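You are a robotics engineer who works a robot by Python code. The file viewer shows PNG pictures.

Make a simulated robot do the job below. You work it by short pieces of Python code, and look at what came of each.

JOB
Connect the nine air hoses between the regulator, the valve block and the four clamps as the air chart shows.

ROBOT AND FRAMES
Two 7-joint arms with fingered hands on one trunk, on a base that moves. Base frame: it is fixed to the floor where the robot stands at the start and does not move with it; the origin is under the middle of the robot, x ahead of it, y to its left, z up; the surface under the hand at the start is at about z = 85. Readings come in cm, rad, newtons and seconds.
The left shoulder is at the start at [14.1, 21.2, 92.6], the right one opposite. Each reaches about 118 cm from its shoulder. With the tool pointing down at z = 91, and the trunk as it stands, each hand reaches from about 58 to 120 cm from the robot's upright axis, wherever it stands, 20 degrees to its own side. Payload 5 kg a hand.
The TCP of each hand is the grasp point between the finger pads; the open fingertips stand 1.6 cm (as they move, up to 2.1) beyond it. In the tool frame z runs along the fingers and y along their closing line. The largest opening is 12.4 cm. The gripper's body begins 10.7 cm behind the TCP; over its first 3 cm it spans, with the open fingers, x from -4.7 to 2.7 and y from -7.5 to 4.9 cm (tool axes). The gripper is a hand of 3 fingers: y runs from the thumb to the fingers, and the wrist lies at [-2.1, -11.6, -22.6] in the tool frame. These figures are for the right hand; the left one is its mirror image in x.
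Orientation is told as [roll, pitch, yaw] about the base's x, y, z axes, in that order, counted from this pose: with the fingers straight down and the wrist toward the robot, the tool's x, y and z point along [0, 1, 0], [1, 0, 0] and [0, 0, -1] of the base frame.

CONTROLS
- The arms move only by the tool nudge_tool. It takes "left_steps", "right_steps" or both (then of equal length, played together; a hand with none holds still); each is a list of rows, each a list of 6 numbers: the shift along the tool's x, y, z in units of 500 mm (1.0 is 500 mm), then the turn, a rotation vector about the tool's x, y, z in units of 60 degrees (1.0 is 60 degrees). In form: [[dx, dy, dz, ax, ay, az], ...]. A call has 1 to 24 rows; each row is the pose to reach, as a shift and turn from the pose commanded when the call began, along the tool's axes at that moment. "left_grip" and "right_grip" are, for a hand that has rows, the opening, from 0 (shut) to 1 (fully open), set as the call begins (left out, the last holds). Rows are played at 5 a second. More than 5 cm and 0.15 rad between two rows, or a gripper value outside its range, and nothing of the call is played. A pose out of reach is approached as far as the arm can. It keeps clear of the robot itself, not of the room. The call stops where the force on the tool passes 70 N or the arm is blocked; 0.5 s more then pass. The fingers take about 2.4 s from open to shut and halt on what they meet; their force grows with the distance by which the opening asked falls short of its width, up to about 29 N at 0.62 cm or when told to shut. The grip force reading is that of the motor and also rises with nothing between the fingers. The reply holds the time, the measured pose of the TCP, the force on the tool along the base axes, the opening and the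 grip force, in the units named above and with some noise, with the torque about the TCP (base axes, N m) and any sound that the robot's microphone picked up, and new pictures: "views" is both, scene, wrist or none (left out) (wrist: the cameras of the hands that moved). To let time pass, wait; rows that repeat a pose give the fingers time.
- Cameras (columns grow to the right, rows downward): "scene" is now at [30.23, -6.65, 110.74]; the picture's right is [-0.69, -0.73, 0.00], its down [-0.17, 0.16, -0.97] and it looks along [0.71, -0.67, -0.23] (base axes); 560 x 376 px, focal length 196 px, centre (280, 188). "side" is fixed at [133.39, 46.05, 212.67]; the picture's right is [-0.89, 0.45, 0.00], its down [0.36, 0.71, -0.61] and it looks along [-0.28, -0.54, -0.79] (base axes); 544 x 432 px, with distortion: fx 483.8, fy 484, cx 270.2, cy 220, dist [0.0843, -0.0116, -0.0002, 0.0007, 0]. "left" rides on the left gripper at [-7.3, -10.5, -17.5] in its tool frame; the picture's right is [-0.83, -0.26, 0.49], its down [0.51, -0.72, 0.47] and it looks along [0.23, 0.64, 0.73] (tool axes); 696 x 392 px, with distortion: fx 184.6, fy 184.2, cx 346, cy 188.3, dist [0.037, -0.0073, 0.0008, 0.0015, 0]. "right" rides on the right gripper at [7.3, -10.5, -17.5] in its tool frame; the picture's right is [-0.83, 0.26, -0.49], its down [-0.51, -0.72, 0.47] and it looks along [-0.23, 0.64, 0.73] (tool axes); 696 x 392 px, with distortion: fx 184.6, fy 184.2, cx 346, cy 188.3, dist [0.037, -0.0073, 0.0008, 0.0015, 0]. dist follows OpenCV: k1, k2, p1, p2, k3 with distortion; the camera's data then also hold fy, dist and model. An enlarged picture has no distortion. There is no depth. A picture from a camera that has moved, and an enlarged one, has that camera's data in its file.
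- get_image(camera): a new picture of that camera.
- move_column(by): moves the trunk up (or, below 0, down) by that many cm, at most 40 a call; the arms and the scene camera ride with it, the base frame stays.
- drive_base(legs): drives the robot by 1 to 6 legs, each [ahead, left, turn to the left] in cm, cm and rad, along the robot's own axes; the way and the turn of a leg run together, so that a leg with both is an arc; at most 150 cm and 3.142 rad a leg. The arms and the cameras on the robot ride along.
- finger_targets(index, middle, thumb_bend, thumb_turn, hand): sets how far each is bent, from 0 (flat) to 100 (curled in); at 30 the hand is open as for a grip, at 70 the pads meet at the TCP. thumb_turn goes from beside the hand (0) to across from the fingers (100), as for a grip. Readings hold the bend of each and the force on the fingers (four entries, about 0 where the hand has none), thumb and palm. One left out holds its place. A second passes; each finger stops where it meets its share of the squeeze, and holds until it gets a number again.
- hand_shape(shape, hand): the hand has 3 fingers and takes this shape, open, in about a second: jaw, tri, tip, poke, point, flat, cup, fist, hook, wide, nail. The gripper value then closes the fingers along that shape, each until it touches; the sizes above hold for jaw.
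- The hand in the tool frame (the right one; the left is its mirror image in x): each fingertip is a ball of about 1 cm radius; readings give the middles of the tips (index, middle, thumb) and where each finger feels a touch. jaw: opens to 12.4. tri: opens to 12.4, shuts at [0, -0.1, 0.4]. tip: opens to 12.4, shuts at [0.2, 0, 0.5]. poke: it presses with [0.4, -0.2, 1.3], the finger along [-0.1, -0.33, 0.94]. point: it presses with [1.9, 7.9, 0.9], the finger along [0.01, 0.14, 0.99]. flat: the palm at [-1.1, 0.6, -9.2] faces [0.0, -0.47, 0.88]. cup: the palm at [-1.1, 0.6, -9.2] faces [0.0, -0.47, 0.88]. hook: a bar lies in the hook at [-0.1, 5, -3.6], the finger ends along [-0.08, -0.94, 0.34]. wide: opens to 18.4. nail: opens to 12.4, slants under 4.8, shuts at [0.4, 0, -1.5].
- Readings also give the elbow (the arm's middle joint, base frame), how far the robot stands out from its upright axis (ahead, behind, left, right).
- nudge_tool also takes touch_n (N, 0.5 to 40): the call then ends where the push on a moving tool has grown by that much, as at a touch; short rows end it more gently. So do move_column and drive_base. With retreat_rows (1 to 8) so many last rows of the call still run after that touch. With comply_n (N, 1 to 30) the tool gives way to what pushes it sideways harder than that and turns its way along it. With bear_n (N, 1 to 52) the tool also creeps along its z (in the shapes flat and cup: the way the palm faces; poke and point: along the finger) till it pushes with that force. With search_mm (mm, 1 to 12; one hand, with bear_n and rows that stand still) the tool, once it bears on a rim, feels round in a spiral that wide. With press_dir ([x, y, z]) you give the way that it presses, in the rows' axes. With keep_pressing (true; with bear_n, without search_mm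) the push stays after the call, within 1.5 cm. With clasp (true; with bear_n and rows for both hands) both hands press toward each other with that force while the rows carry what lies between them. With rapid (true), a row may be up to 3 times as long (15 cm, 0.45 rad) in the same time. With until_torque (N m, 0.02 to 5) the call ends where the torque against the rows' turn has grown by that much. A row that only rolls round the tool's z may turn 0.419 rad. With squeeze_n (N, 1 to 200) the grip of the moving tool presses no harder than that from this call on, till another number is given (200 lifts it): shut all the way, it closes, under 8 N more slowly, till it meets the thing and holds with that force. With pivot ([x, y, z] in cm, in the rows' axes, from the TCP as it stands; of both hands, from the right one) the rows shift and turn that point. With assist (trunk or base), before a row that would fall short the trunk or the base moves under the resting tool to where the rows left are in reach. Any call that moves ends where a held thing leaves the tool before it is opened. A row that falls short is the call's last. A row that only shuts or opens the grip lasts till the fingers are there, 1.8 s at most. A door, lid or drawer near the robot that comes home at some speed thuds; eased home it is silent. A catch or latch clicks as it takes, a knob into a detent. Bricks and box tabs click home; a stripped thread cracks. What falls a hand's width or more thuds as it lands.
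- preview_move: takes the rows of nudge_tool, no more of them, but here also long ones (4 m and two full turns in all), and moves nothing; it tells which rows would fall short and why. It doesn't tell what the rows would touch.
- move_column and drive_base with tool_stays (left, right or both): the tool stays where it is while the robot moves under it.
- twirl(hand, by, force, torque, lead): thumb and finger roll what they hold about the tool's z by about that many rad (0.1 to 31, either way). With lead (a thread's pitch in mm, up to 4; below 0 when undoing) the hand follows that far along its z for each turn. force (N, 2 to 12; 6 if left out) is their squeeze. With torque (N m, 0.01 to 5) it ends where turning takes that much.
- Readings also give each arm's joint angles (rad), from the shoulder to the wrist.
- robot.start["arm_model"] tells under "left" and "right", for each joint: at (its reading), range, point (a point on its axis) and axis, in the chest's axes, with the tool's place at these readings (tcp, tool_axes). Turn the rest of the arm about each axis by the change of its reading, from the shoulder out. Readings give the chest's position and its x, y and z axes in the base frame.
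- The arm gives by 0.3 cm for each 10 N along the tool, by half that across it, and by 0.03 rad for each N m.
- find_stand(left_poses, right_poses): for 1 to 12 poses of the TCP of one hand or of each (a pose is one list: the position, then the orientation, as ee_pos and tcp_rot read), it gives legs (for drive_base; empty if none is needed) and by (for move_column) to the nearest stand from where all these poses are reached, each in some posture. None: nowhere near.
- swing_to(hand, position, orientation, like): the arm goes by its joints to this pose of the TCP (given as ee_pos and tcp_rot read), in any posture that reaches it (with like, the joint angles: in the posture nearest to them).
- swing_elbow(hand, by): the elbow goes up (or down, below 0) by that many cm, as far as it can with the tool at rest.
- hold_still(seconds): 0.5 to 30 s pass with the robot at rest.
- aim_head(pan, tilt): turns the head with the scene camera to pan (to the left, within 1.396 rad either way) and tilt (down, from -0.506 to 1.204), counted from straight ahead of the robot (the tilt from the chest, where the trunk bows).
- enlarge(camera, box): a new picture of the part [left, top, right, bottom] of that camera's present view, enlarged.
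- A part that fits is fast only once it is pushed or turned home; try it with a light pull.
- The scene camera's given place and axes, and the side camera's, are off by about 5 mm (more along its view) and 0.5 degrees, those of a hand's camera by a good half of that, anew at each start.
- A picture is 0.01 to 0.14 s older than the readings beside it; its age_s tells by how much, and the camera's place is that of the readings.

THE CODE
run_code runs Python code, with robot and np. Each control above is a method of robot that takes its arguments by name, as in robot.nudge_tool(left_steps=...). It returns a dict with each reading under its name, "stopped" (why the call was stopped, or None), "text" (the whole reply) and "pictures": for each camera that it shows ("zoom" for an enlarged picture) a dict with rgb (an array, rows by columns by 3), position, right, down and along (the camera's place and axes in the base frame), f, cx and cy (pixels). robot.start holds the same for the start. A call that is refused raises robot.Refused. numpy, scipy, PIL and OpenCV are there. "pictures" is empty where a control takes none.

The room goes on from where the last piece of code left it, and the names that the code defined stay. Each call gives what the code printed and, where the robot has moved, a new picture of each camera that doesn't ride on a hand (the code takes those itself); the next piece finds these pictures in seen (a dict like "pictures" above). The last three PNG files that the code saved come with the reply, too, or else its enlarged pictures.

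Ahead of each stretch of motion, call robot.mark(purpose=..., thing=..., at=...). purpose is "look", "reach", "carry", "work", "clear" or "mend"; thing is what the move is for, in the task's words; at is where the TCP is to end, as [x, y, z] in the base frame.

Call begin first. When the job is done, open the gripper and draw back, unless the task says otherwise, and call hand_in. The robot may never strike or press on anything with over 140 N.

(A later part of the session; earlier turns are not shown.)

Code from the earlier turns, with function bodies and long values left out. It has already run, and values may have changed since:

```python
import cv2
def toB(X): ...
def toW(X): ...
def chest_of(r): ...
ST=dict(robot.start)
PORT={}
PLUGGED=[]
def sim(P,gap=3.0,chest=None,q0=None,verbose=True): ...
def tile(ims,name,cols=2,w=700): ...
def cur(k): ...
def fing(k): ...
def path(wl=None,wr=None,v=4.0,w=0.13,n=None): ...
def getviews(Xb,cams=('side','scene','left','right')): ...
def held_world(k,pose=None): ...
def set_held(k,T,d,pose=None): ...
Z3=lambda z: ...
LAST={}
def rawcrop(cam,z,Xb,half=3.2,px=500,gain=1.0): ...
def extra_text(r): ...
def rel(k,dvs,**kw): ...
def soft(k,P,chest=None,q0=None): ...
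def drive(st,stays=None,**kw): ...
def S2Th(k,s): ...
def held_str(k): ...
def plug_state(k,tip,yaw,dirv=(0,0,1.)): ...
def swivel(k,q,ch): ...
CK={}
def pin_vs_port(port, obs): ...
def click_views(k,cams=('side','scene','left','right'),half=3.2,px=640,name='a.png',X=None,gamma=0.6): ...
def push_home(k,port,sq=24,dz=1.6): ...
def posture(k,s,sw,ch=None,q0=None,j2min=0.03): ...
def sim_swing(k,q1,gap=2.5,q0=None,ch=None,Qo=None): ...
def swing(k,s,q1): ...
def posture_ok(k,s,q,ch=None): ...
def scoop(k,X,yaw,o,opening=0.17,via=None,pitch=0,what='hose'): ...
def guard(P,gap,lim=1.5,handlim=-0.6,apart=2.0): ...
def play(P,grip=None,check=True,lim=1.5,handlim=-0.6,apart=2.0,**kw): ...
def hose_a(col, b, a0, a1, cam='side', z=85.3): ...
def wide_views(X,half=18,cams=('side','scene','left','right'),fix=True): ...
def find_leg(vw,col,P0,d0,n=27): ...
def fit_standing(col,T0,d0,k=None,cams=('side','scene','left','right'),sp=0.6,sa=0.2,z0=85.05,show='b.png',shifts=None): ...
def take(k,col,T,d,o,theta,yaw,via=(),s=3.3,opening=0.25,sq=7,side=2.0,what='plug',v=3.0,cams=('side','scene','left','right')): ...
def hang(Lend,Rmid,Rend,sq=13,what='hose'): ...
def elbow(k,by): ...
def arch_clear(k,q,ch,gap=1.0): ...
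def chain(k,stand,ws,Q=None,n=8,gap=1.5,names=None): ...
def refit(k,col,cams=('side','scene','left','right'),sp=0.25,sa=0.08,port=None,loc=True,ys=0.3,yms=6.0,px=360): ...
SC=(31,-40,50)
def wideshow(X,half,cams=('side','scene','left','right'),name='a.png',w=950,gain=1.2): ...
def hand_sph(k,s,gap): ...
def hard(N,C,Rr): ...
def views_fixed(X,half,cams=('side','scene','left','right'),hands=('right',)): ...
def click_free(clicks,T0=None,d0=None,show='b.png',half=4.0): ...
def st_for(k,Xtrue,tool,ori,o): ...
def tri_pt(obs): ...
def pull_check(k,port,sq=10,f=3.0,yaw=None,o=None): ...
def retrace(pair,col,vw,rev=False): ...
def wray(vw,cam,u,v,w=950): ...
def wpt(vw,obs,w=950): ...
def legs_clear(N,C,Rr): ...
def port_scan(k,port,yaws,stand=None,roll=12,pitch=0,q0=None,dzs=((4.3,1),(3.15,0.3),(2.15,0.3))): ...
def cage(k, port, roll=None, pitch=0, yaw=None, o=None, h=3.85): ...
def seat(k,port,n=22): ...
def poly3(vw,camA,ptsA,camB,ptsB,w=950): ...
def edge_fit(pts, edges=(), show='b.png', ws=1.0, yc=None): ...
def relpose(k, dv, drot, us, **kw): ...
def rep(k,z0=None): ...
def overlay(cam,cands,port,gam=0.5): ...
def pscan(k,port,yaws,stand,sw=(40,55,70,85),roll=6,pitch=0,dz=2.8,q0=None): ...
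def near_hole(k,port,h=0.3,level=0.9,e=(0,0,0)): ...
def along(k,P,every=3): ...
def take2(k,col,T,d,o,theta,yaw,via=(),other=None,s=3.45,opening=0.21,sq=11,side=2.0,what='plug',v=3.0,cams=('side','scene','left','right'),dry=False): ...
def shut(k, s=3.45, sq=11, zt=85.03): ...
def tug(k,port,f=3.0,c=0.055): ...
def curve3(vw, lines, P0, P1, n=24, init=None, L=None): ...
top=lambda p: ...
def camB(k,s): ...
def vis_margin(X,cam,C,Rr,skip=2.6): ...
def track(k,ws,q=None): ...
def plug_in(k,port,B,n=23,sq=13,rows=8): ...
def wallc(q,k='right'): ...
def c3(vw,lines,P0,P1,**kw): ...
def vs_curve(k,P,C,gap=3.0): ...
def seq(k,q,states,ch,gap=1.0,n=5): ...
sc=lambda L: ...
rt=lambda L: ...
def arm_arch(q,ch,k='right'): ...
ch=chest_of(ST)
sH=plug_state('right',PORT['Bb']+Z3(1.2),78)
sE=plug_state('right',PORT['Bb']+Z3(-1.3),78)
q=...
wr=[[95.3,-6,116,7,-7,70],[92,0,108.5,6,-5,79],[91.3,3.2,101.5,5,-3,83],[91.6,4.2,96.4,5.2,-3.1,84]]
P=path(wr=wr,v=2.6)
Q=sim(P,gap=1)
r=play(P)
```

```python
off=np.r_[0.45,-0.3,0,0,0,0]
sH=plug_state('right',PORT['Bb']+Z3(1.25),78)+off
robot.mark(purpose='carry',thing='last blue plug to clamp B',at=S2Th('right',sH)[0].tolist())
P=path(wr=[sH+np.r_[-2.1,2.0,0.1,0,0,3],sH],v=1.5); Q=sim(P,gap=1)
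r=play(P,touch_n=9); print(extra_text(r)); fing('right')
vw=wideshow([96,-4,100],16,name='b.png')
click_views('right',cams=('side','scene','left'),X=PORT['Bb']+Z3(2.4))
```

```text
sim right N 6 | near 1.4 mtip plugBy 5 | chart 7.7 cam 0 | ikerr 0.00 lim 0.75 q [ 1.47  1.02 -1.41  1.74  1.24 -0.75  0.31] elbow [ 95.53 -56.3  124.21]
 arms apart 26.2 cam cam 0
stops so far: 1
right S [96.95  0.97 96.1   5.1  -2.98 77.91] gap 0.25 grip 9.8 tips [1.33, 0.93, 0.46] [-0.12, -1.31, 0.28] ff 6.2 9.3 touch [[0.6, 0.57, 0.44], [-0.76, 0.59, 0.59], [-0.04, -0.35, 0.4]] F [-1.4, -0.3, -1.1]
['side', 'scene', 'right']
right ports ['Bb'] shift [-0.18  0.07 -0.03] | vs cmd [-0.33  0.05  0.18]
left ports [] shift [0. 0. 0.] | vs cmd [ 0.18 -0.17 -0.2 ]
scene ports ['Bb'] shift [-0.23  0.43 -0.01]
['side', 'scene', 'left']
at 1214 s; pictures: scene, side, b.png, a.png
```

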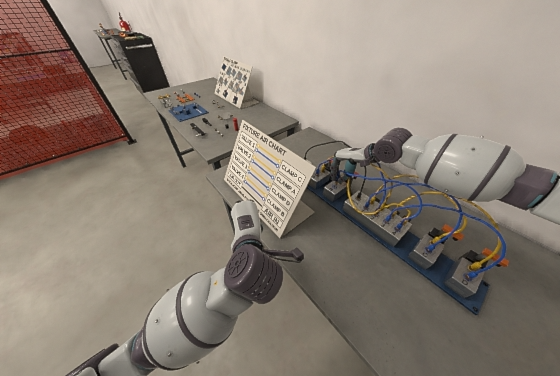

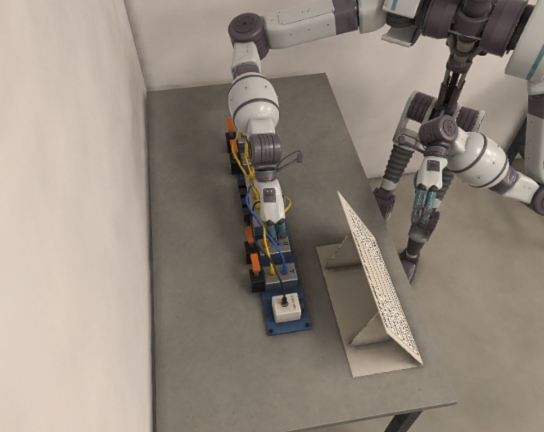

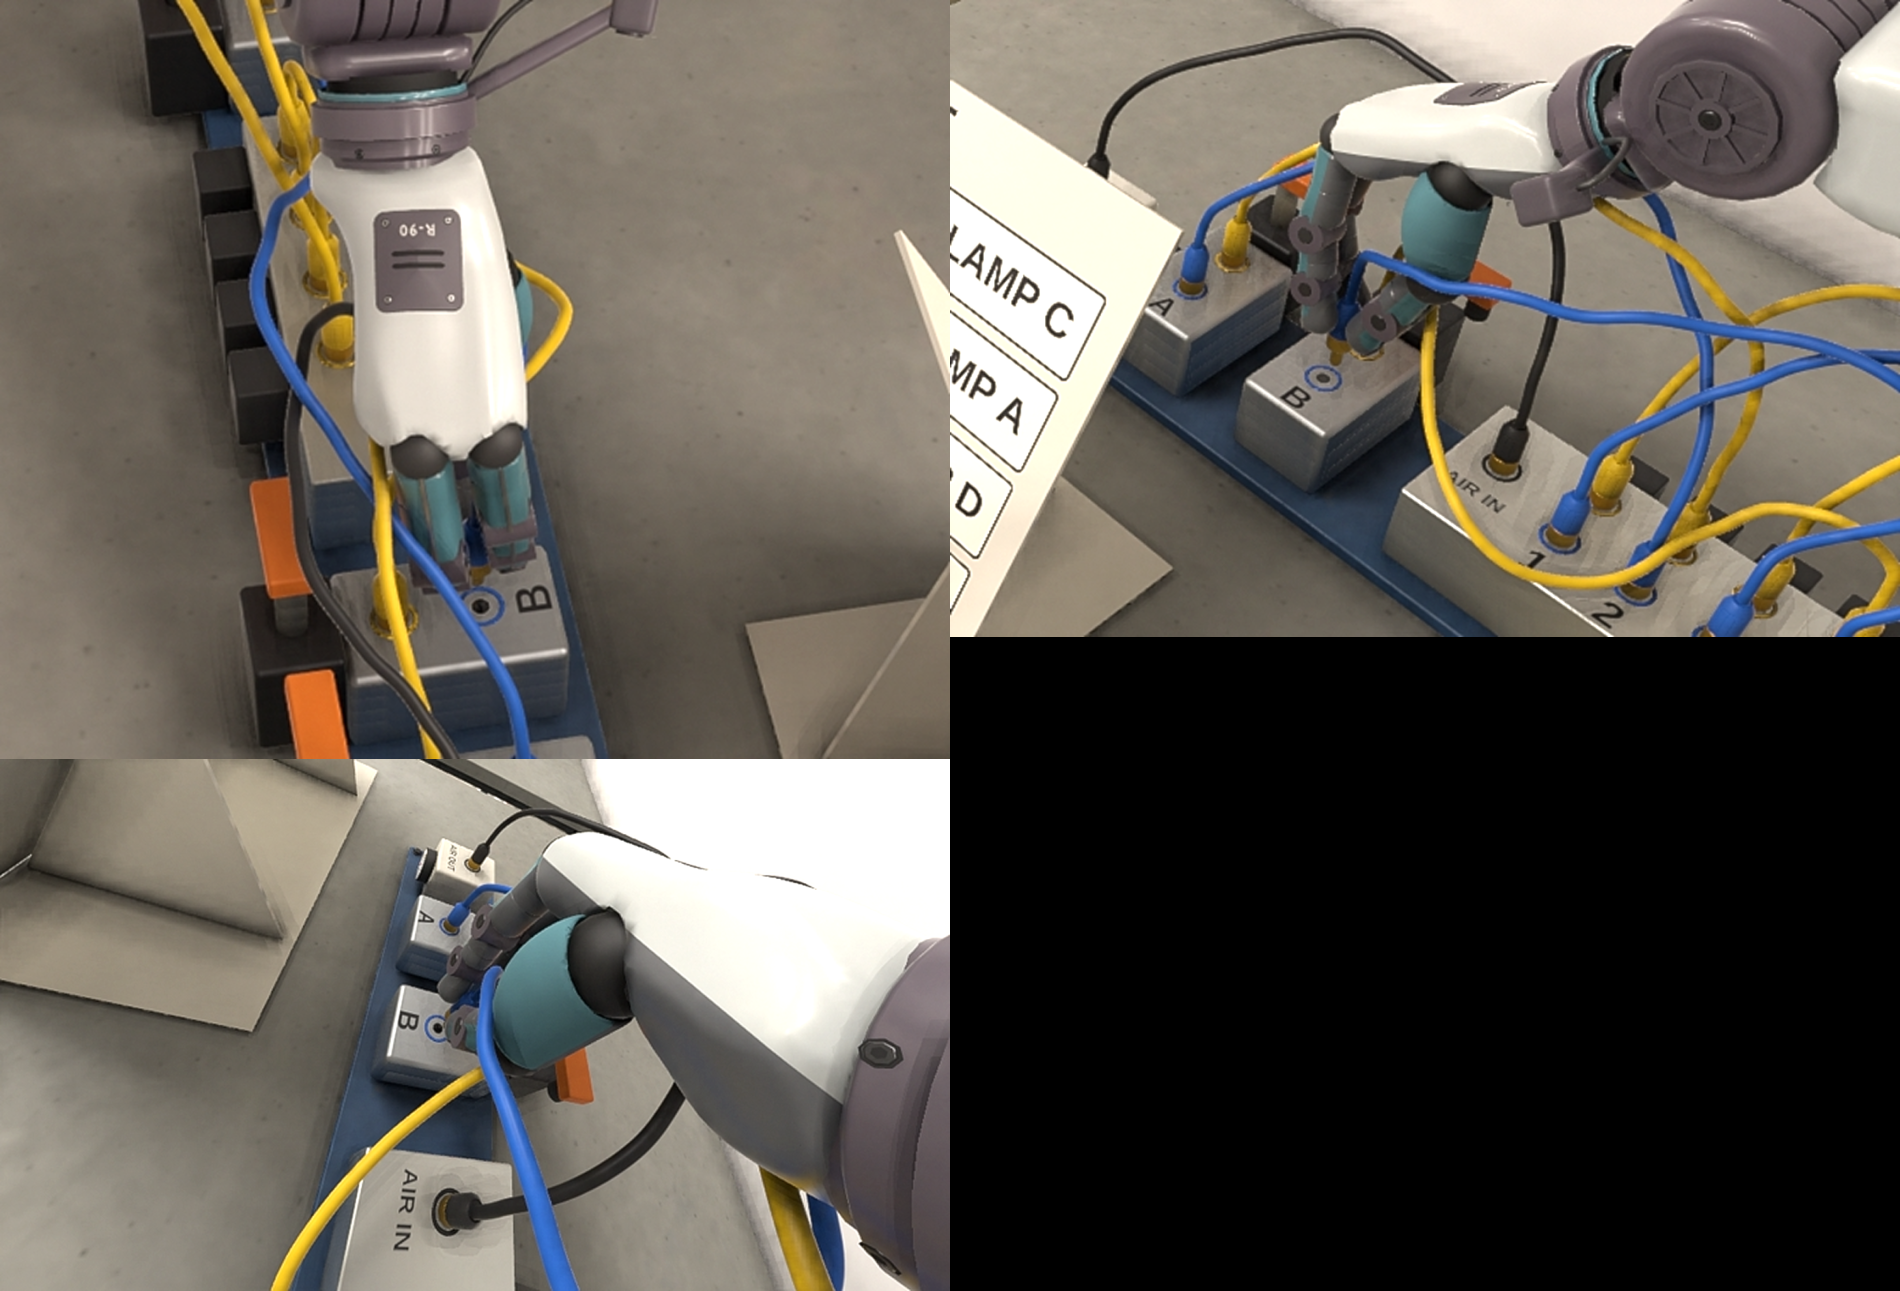

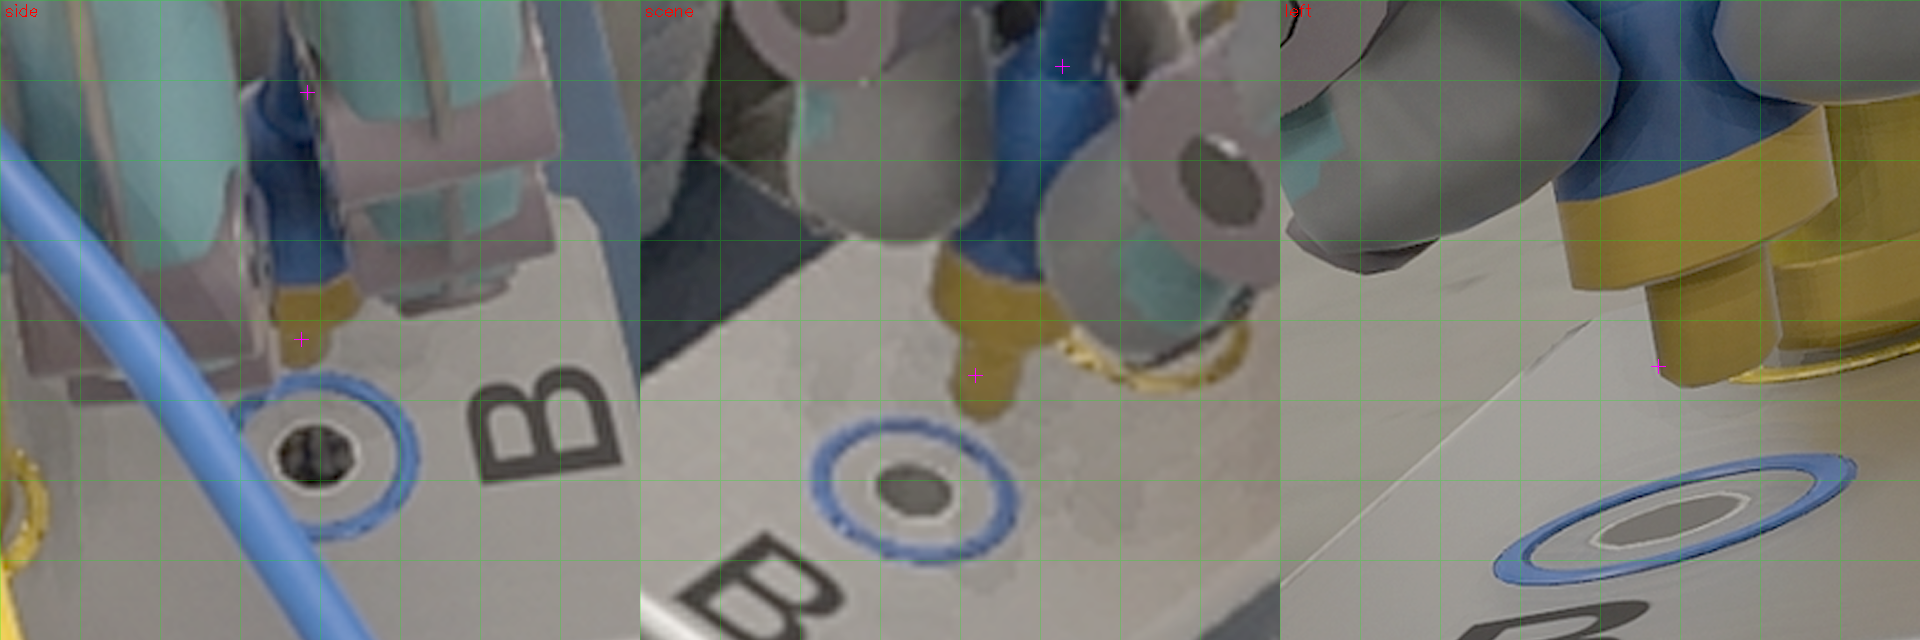

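```python
B=pin_vs_port('Bb',[('side',(302,336),(316,456)),('scene',(341,390),(274,490)),('left',(438,342),(393,521))])
d=held_world('right',CK['pose'])[1]; print(d)
LAST['right']=(B-0.33*d,d,CK['pose']); set_held('right',*LAST['right']); print(held_str('right'))
near_hole('right','Bb',h=0.22,level=0.8)
click_views('right',cams=('side','scene','left'),X=PORT['Bb']+Z3(1),half=2)
```

```text
side port off [-1. -1.]
   scene port off [1. 1.]
   left port off [ 46. -21.]
ball - port [ 0.1  -0.35  1.69] miss [0.03, 0.05, 0.05]
[-0.  0.  1.]
in hand: theta 84.8 yawmis 3.1 pinch at 3.58 offset [-0.24 -0.01 -0.02]
right S [96.96  1.53 94.92  5.1  -3.09 77.97] gap 0.25 grip 9.9 tips [1.33, 0.93, 0.46] [-0.12, -1.31, 0.28] ff 6.2 9.2 touch [[0.49, 0.68, 0.35], [-0.67, 0.61, 0.61], [0.05, -0.36, 0.43]] F [-1.5, 0.8, 0.3]
right ports [] shift [0. 0. 0.] | vs cmd [-0.13 -0.13  0.26]
left ports [] shift [0. 0. 0.] | vs cmd [ 0.17 -0.17 -0.21]
scene ports [] shift [0. 0. 0.]
['side', 'scene', 'left']
at 1215 s; pictures: scene, side, a.png
```

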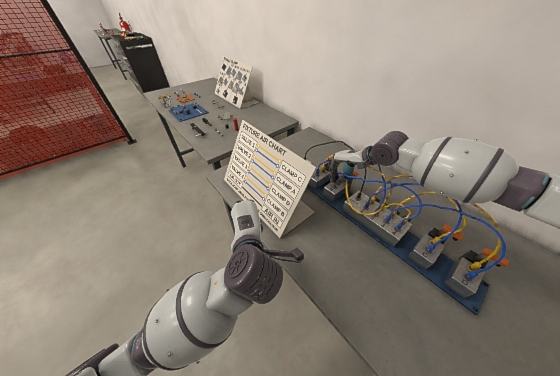

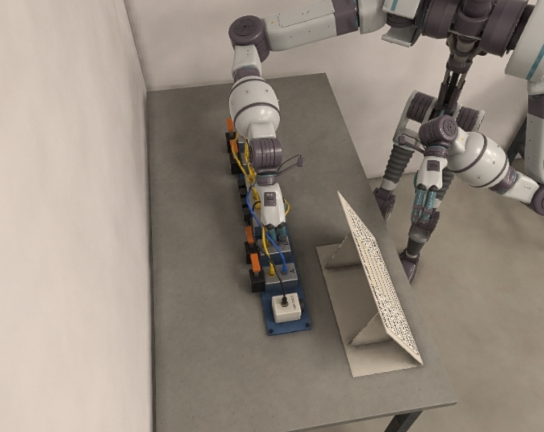

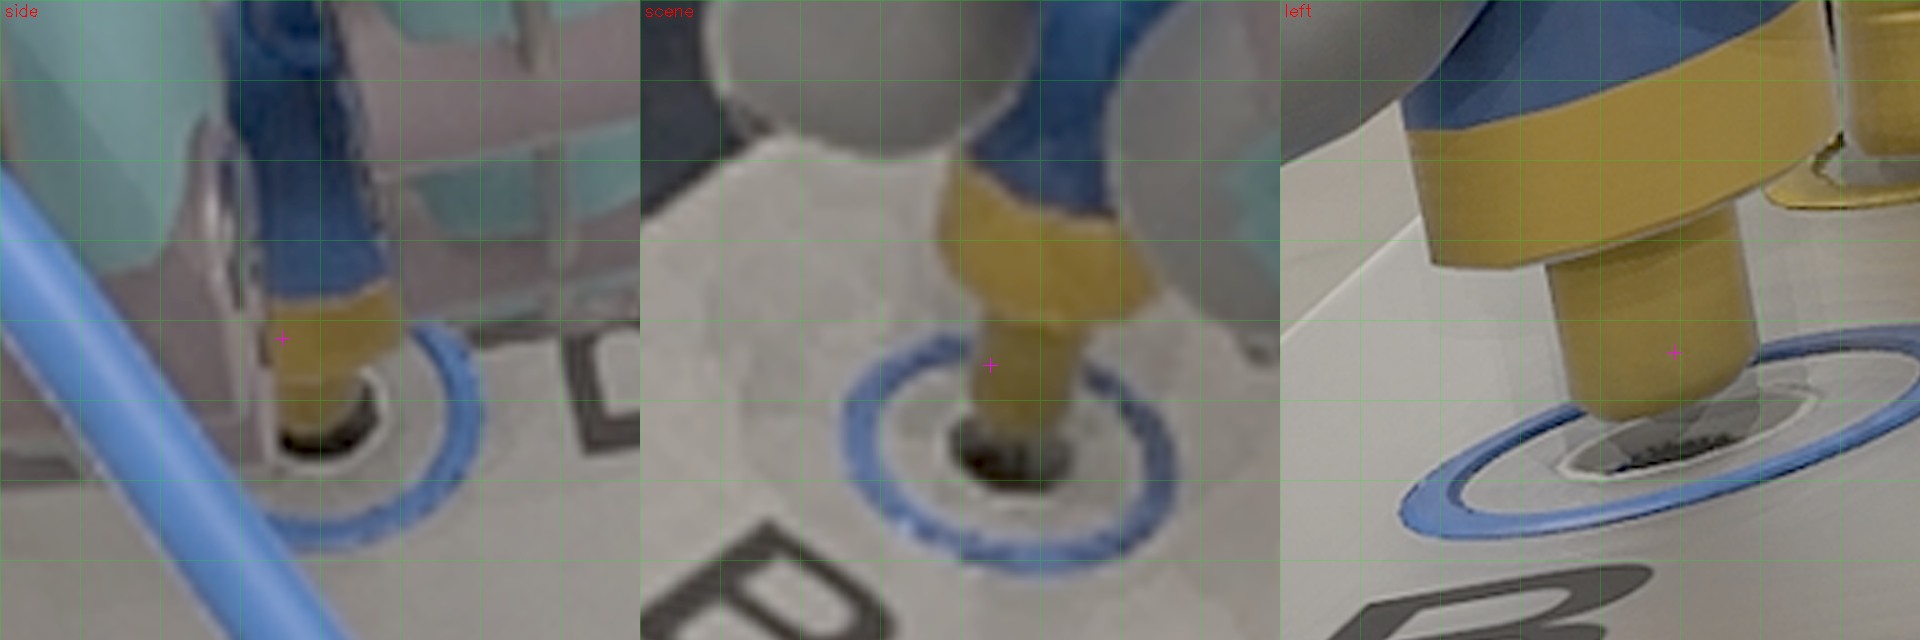

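```python
B=pin_vs_port('Bb',[('side',(312,383),(318,410)),('scene',(380,388),(370,451)),('left',(382,355),(407,432))])
ok=plug_in('right','Bb',B,sq=15,n=24,rows=7); print(ok)
click_views('right',cams=('side','scene','left'),X=PORT['Bb']+Z3(1.5),half=3)
```

```text
side port off [ 0. -1.]
   scene port off [81. 18.]
   left port off [ 69. -36.]
ball - port [0.07 0.09 0.48] miss [0.02, 0.02, 0.03]
  > stops so far: 1 | stopped in row 7 (right hand): the force on the tool changed by as much as was asked; the commanded pose now lies on the row's line, as far along as the tool got
right S [96.86  1.4  94.16  5.1  -3.09 77.97] gap 0.25 grip 9.9 tips [1.33, 0.93, 0.46] [-0.07, -1.15, 0.24] ff 7.2 8.8 touch [[0.66, 0.56, 0.43], [-0.72, 0.68, 0.75], [-0.03, -0.47, 0.46]] F [-0.4, 1.9, -0.8]
   sank 0.76 F [-0.94  1.7  -0.8 ] M [-0.   -0.05 -0.03] [7.2, 8.4, 0.0, 0.0, 8.8, 0.1] [[1.33, 0.93, 0.46], [-1.27, 0.99, 0.4], [-0.07, -1.15, 0.24]]
depth 0.61
  > heard: snap | stops so far: 1
right S [96.72  1.4  93.27  5.04 -3.67 77.97] gap 0.31 grip 15.2 tips [1.16, 0.76, 0.45] [-0.07, -1.15, 0.24] ff 12.1 19.0 touch [[0.75, 0.49, 0.4], [-0.82, 0.6, 0.82], [-0.04, -0.34, 0.42]] F [-1.13, -0.07, 13.04]
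   sank 1.65 F [-1.06 -0.4  13.04] M [-0.   -0.09  0.02] [12.1, 11.4, 0.1, 0.1, 19.0, 0.0] [[1.16, 0.76, 0.45], [-1.27, 0.99, 0.4], [-0.07, -1.15, 0.24]]
True
right ports [] shift [0. 0. 0.] | vs cmd [ 0.01 -0.14 -0.01]
left ports [] shift [0. 0. 0.] | vs cmd [-0.13 -0.04  0.08]
scene ports [] shift [0. 0. 0.]
['side', 'scene', 'left']
at 1219 s; pictures: scene, side, a.png
```

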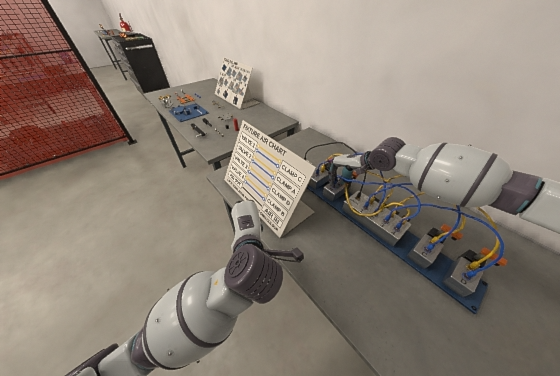

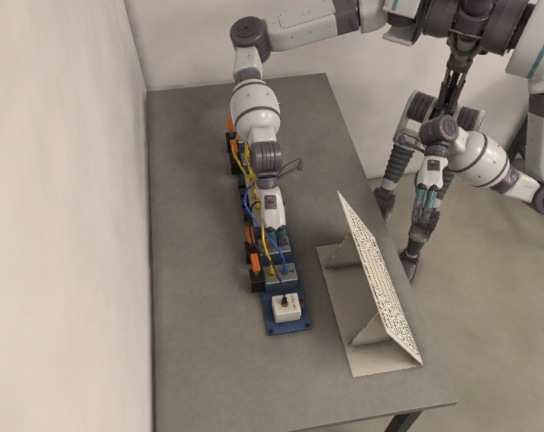

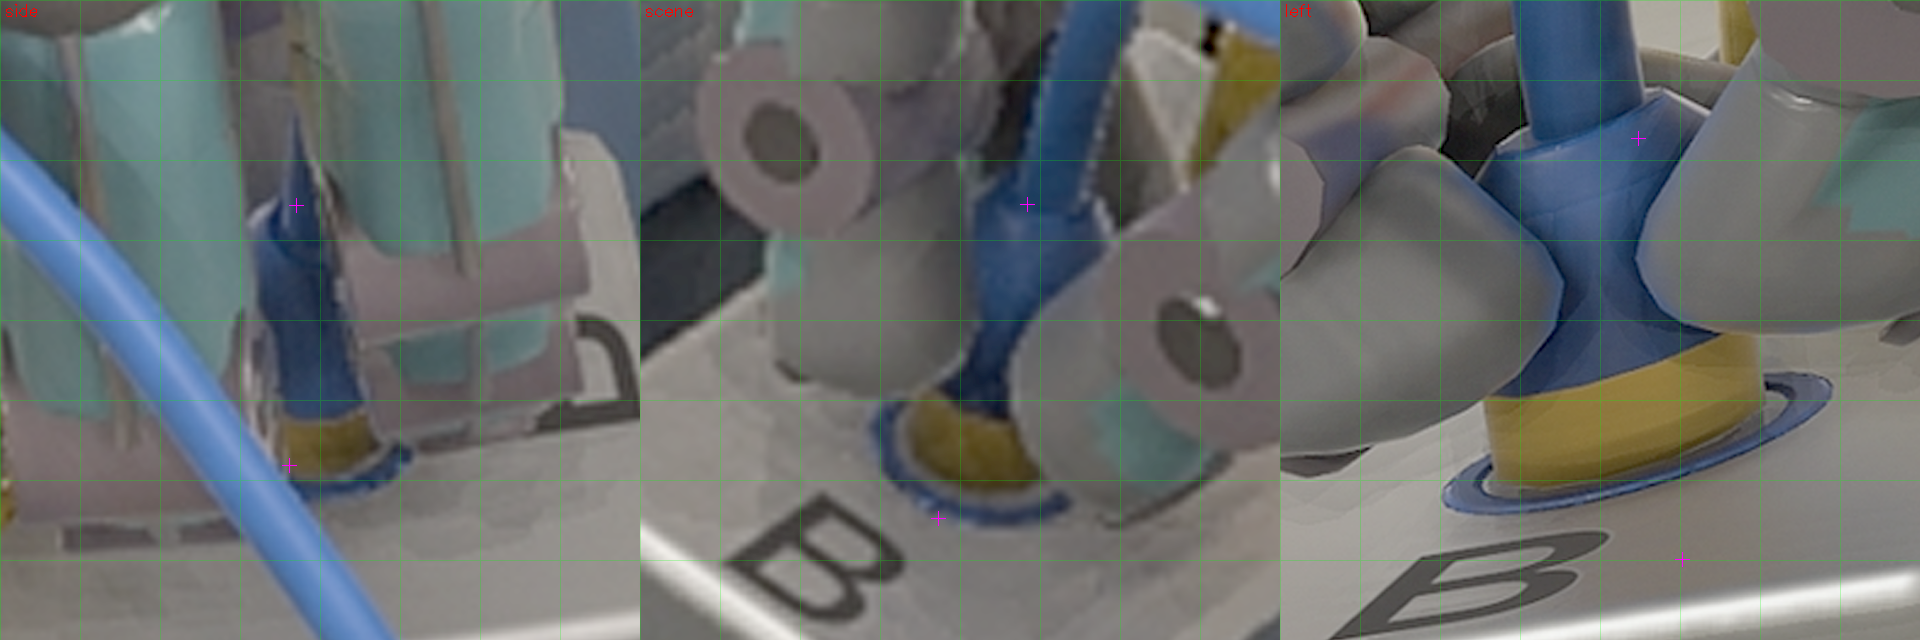

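```python
ok=tug('right','Bb',c=0.065); print(ok)
if ok: PLUGGED.append('Bb')
print(len(PLUGGED),PLUGGED)
vw=wideshow([96,-2,98],10)
```

```text
> stops so far: 1
right S [96.81  1.16 93.36  4.98 -3.04 77.91] gap 0.26 grip 15.2 tips [1.28, 0.97, 0.59] [-0.07, -1.15, 0.24] ff 10.8 13.2 touch [[0.68, 0.56, 0.46], [-0.83, 0.64, 0.81], [0.02, -0.4, 0.39]] F [-0.65, 0.56, -1.75]
   sank -0.09 F [-0.79  0.34 -1.75] M [-0.02 -0.1  -0.03] [10.8, 9.8, 0.0, 0.1, 13.2, 0.1] [[1.28, 0.97, 0.59], [-1.27, 0.99, 0.4], [-0.07, -1.15, 0.24]]
  > stops so far: 1
right S [96.82  1.17 93.39  5.1  -3.04 77.91] gap 0.26 grip 14.6 tips [1.28, 0.97, 0.59] [-0.07, -1.15, 0.24] ff 10.3 12.9 touch [[0.63, 0.62, 0.37], [-0.67, 0.67, 0.8], [-0.01, -0.37, 0.41]] F [-1.84, 0.19, -5.59]
   sank -0.12 F [-1.81 -0.36 -5.59] M [-0.04 -0.07 -0.02] [10.3, 8.9, 0.0, 0.1, 12.9, 0.1] [[1.28, 0.97, 0.59], [-1.27, 0.99, 0.4], [-0.07, -1.15, 0.24]]
pull 5.6 N, hand rose 0.12
True
18 ['1y', 'Cy', 'IN', 'OUT', '2y', 'Ay', '2b', 'Ab', '3y', 'Dy', '4y', 'By', '1b', 'Cb', '3b', 'Db', '4b', 'Bb']
['side', 'scene', 'left', 'right']
at 1221 s; pictures: scene, side, a.png
```

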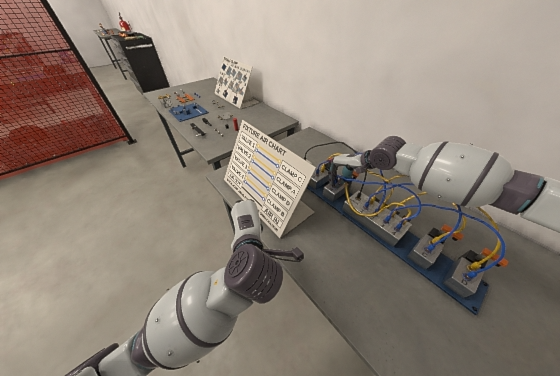

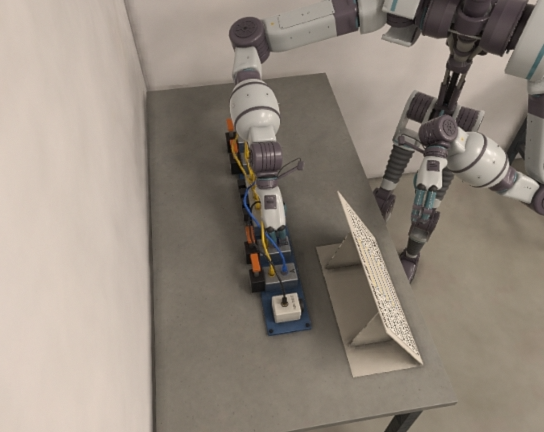

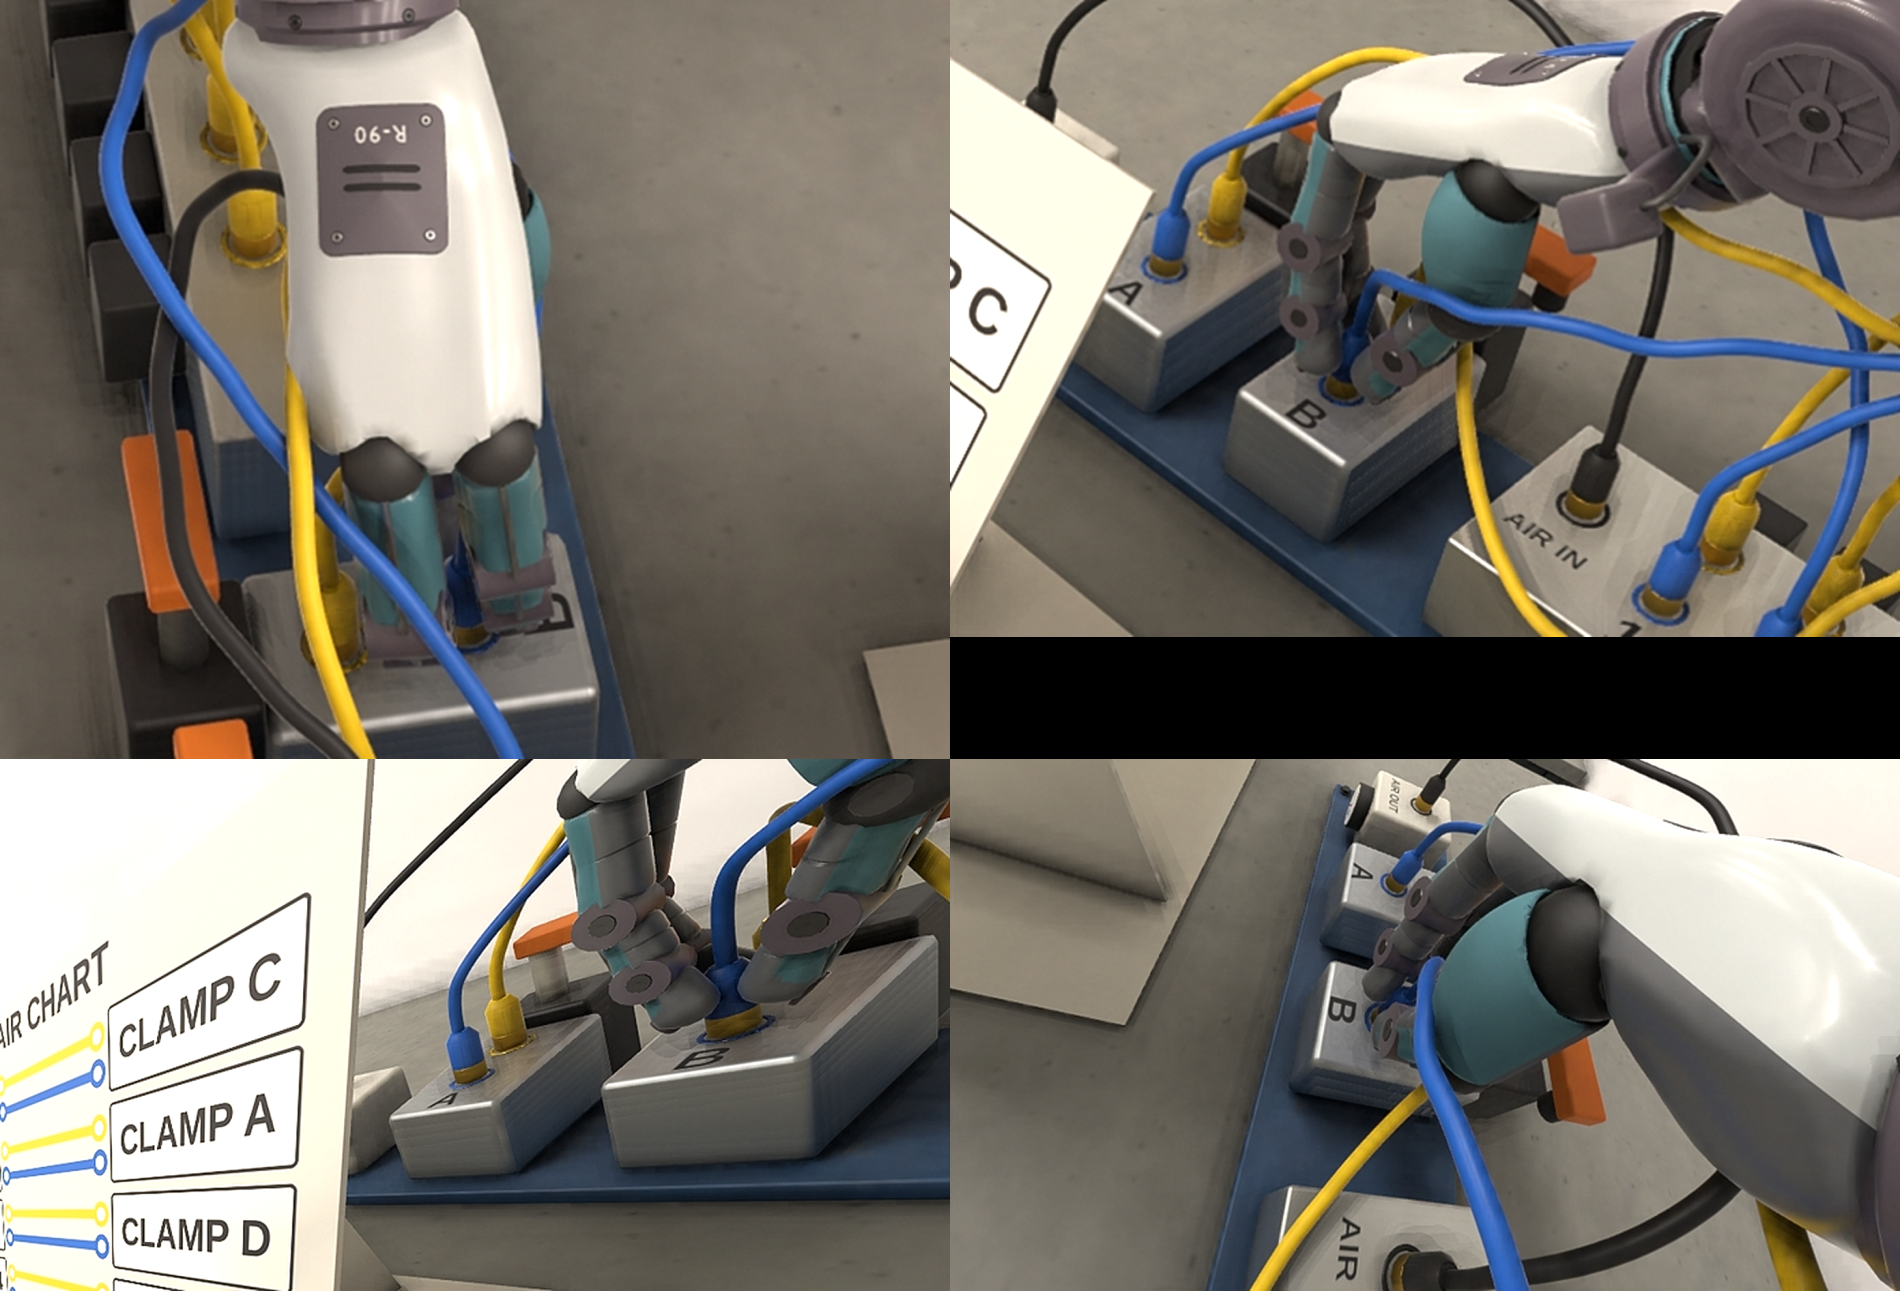

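```python
robot.mark(purpose='clear',thing='blue plug in clamp B',at=toW(np.array([96,0,113])).tolist())
r=rel('right',[Z3(-0.3)]*3,right_grip=0.14,squeeze_n=200); fing('right')
s0=cur('right'); print(np.round(s0,1))
wr=[[97.0,1.3,96.5,5,-3,78],[97.3,1.3,101,5,-3,78],[97,1.0,107,5,-4,77],[95.5,-0.5,113,5,-5,74]]
P=path(wr=wr,v=2.2); sim(P,gap=1.8)
r=play(P,touch_n=8); print(extra_text(r)); fing('right')
vw=wideshow([96,-8,102],22)
```

```text
> stops so far: 1
right S [96.76  1.23 93.32  5.1  -3.04 77.91] gap 1.91 grip 0.1 tips [1.17, 1.93, 0.48] [0.06, -2.2, 0.49] ff 0.0 0.0 touch None F [-0.54, 0.06, 0.2]
[96.8  1.2 93.3  5.1 -3.  77.9]
 sim right N 11 | near 0.1 tip plugBb 0 | chart 10.8 cam 0 | ikerr 0.00 lim 0.60 q [ 1.63  1.1  -1.31  1.91  1.29 -0.97  0.46] elbow [ 96.23 -58.95 130.03]
 arms apart 28.7 cam cam 0
stops so far: 1
right S [ 95.63  -0.55 112.67   5.27  -5.04  74.41] gap 1.8 grip 0.0 tips [1.17, 1.93, 0.48] [-0.03, -1.91, 0.37] ff 0.0 0.1 touch None F [0.0, 0.1, -0.5]
['side', 'scene', 'right']
at 1230 s; pictures: scene, side, a.png
```

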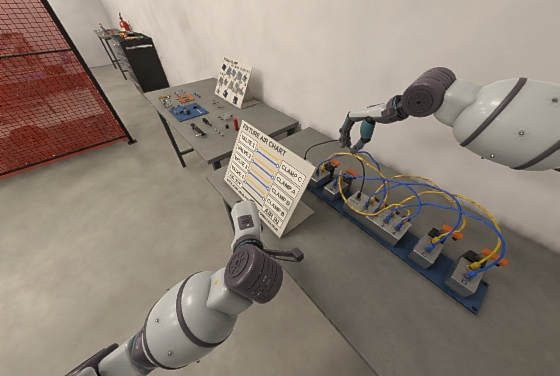

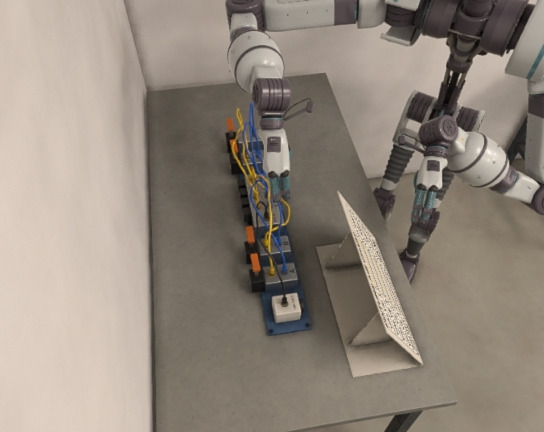

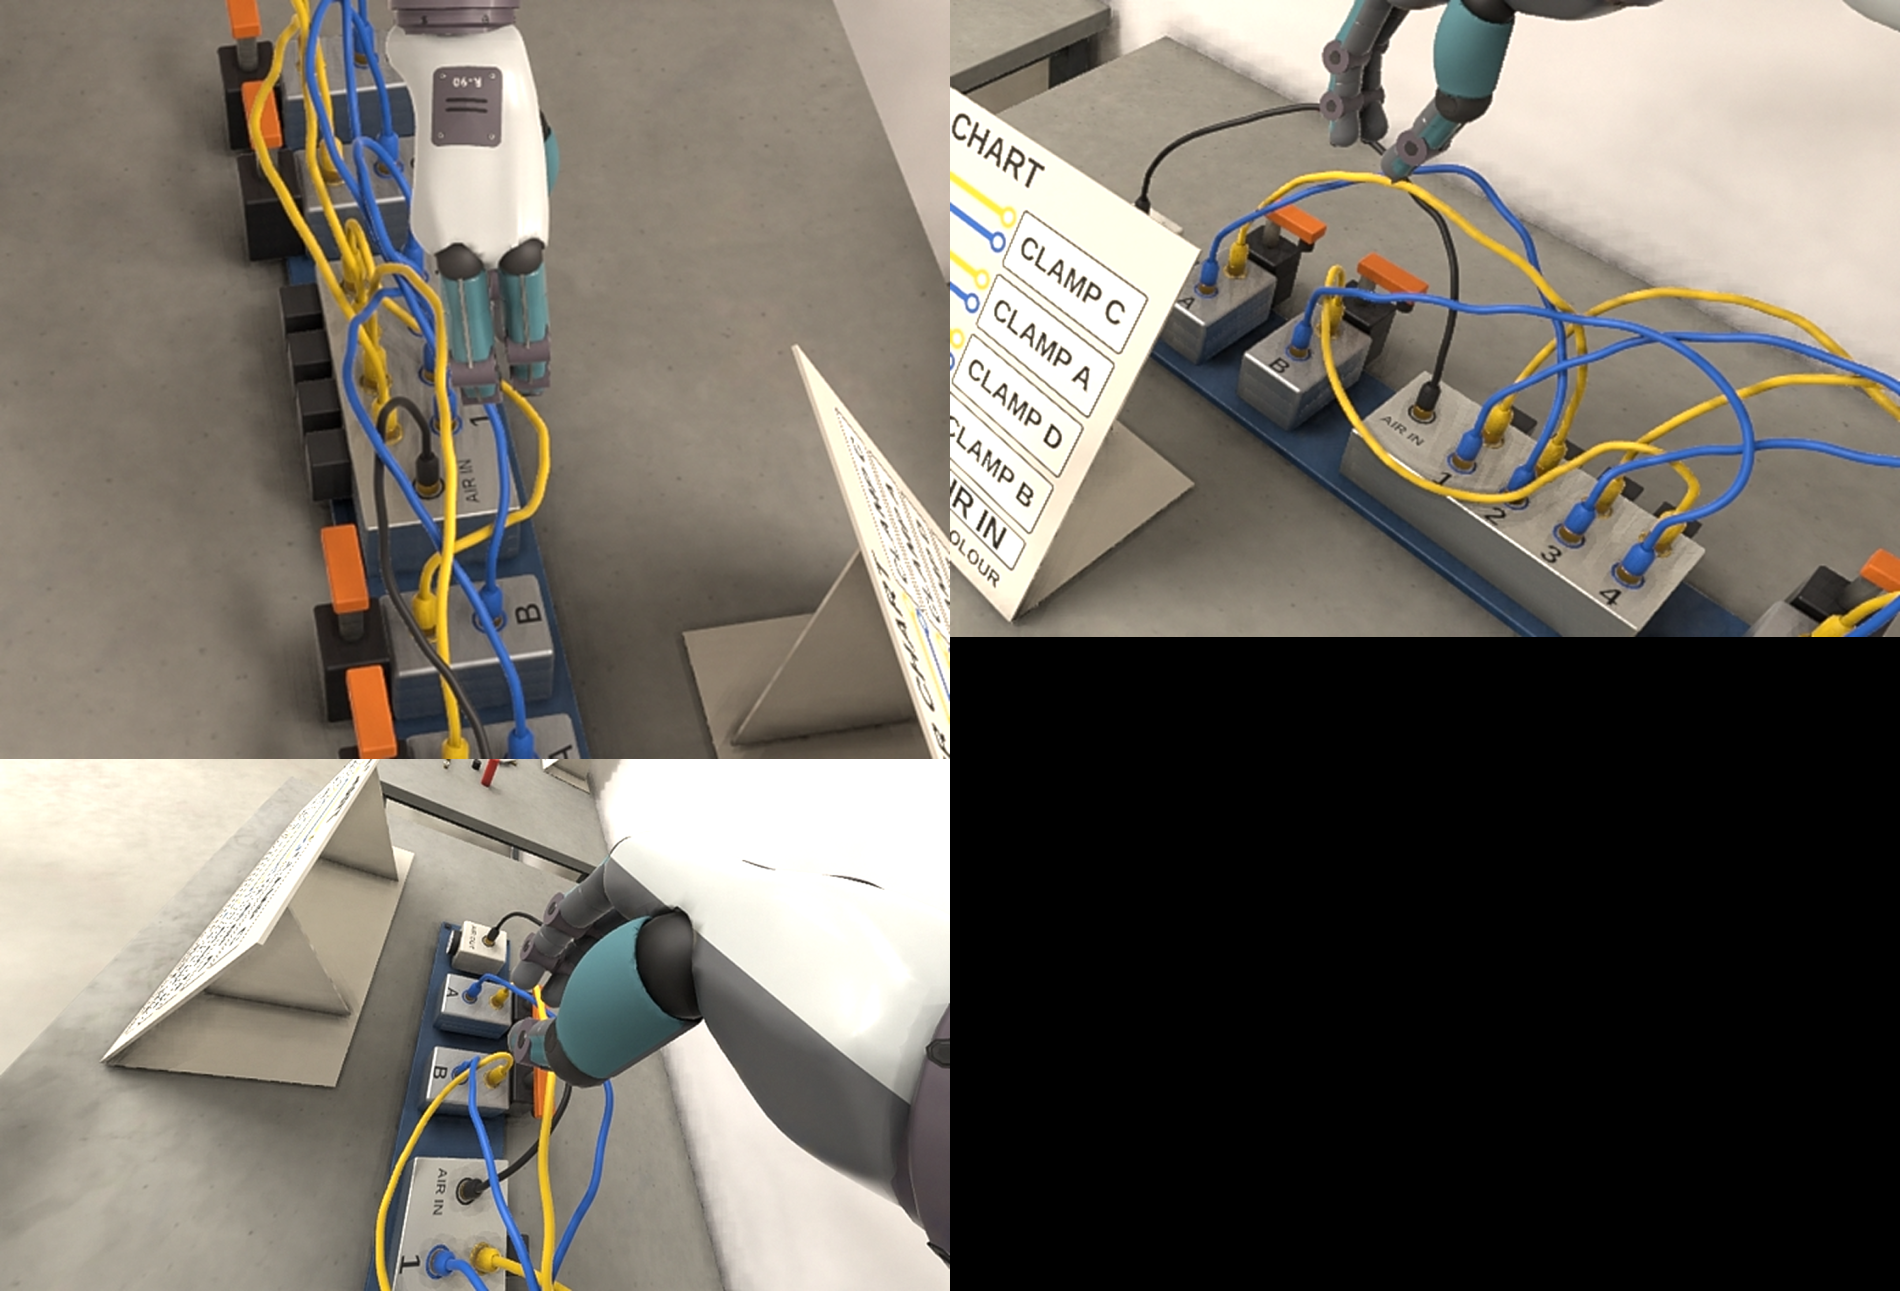

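```python
sl=cur('left')
for wr in ([[93,-5,119,5,-7,68],[86,-13,124,3,-10,60]],[[92,-4,119,5,-7,70],[84,-10,125,3,-10,66]]):
    P=path(wl=[sl,sl],wr=wr,v=3.5); Q=sim(P,gap={'left':12,'right':12}); along('right',P,2); print(wallc(Q['right']),arm_arch(Q['right'],chest_of(ST)))
```

```text
sim left N 7 | near 12.8 tip CHART 0 | chart 12.8 tip 0 | ikerr 0.00 lim 0.03 q [ 0.47  0.46 -0.87  2.48 -0.68 -1.78  0.99] elbow [ 9.8  -3.33 91.25]
 sim right N 7 | near 14.1 ttip CHART 0 | chart 14.1 ttip 0 | ikerr 0.00 lim 0.13 q [ 1.76  1.33 -1.2   2.38  1.16 -1.23  0.95] elbow [ 93.34 -69.54 134.21]
 arms apart 26.2 cam ttip 6
0 [ 95  -1 114   5  -5  73] el [ 96 -59 130] sw 82 j4 0.59
2 [ 93  -5 119   5  -7  68] el [ 95 -63 132] sw 82 j4 0.44
4 [ 89 -10 123   4  -9  63] el [ 94 -68 134] sw 81 j4 0.24
6 [ 86 -13 124   3 -10  60] el [ 93 -70 134] sw 81 j4 0.13
17.58737905439739 {}
 sim left N 7 | near 12.8 tip CHART 0 | chart 12.8 tip 0 | ikerr 0.00 lim 0.03 q [ 0.47  0.46 -0.87  2.48 -0.68 -1.78  0.99] elbow [ 9.8  -3.33 91.25]
 sim right N 7 | near 13.8 tip CHART 3 | chart 13.8 tip 3 | ikerr 0.00 lim 0.17 q [ 1.78  1.25 -1.2   2.35  1.21 -1.21  0.88] elbow [ 94.57 -66.21 134.26]
 arms apart 25.3 cam ttip 6
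0 [ 95  -1 114   5  -5  73] el [ 96 -59 130] sw 82 j4 0.59
2 [ 92  -4 119   5  -7  70] el [ 96 -62 132] sw 81 j4 0.44
4 [ 87  -8 123   4  -9  67] el [ 95 -65 134] sw 81 j4 0.26
6 [ 84 -10 125   3 -10  66] el [ 95 -66 134] sw 80 j4 0.17
20.854743023971594 {}
at 1230 s; pictures: none, as the robot has not moved
```

```python
wr=[[93,-5,119,5,-7,68],[86,-13,124,3,-10,60]]
P=path(wl=[sl,sl],wr=wr,v=2.6)
robot.mark(purpose='clear',thing='finished hoses',at=S2Th('right',np.array(wr[-1],float))[0].tolist())
r=play(P,grip={'left':0.8,'right':0.8}); print(extra_text(r)); fing('left'); fing('right')
names=['OUT','Ay','Ab','By','Bb','IN','1y','1b','2y','2b','3y','3b','4y','4b','Cy','Cb','Dy','Db']
def portsheet(cam,name):
    ims=[]
    for p in names:
        X=PORT[p]+Z3(1.3); v=getviews(X,(cam,))
        if v:
            im=np.ascontiguousarray((255*(rawcrop(cam,v[0][1],X,half=3.2,px=310)/255.)**0.75).astype(np.uint8))
        else: im=np.zeros((310,310,3),np.uint8)
        cv2.putText(im,cam+' '+p,(4,18),0,0.6,(255,0,0),2); ims.append(im)
    tile(ims,name,cols=6,w=310)
portsheet('scene','a.png'); portsheet('side','b.png')
vw=wideshow([98,-14,98],38,cams=('side','scene'),name='c.png')
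```

```text
stops so far: 1
left S [ 56.09   5.09 100.01   0.11 -30.31  68.68] gap 9.97 grip 0.0 tips [-1.27, 5.87, 0.46] [0.01, -6.09, 0.38] ff 0.0 0.0 touch None F [0.4, 1.0, 0.1]
right S [ 86.42 -13.05 123.88   3.09 -10.37  60.2 ] gap 9.99 grip 0.0 tips [1.12, 5.94, 0.45] [-0.01, -6.22, 0.38] ff 0.1 0.0 touch None F [-0.7, 0.9, 1.0]
['side', 'scene']
at 1232 s; pictures: scene, side, a.png, b.png, c.png
```

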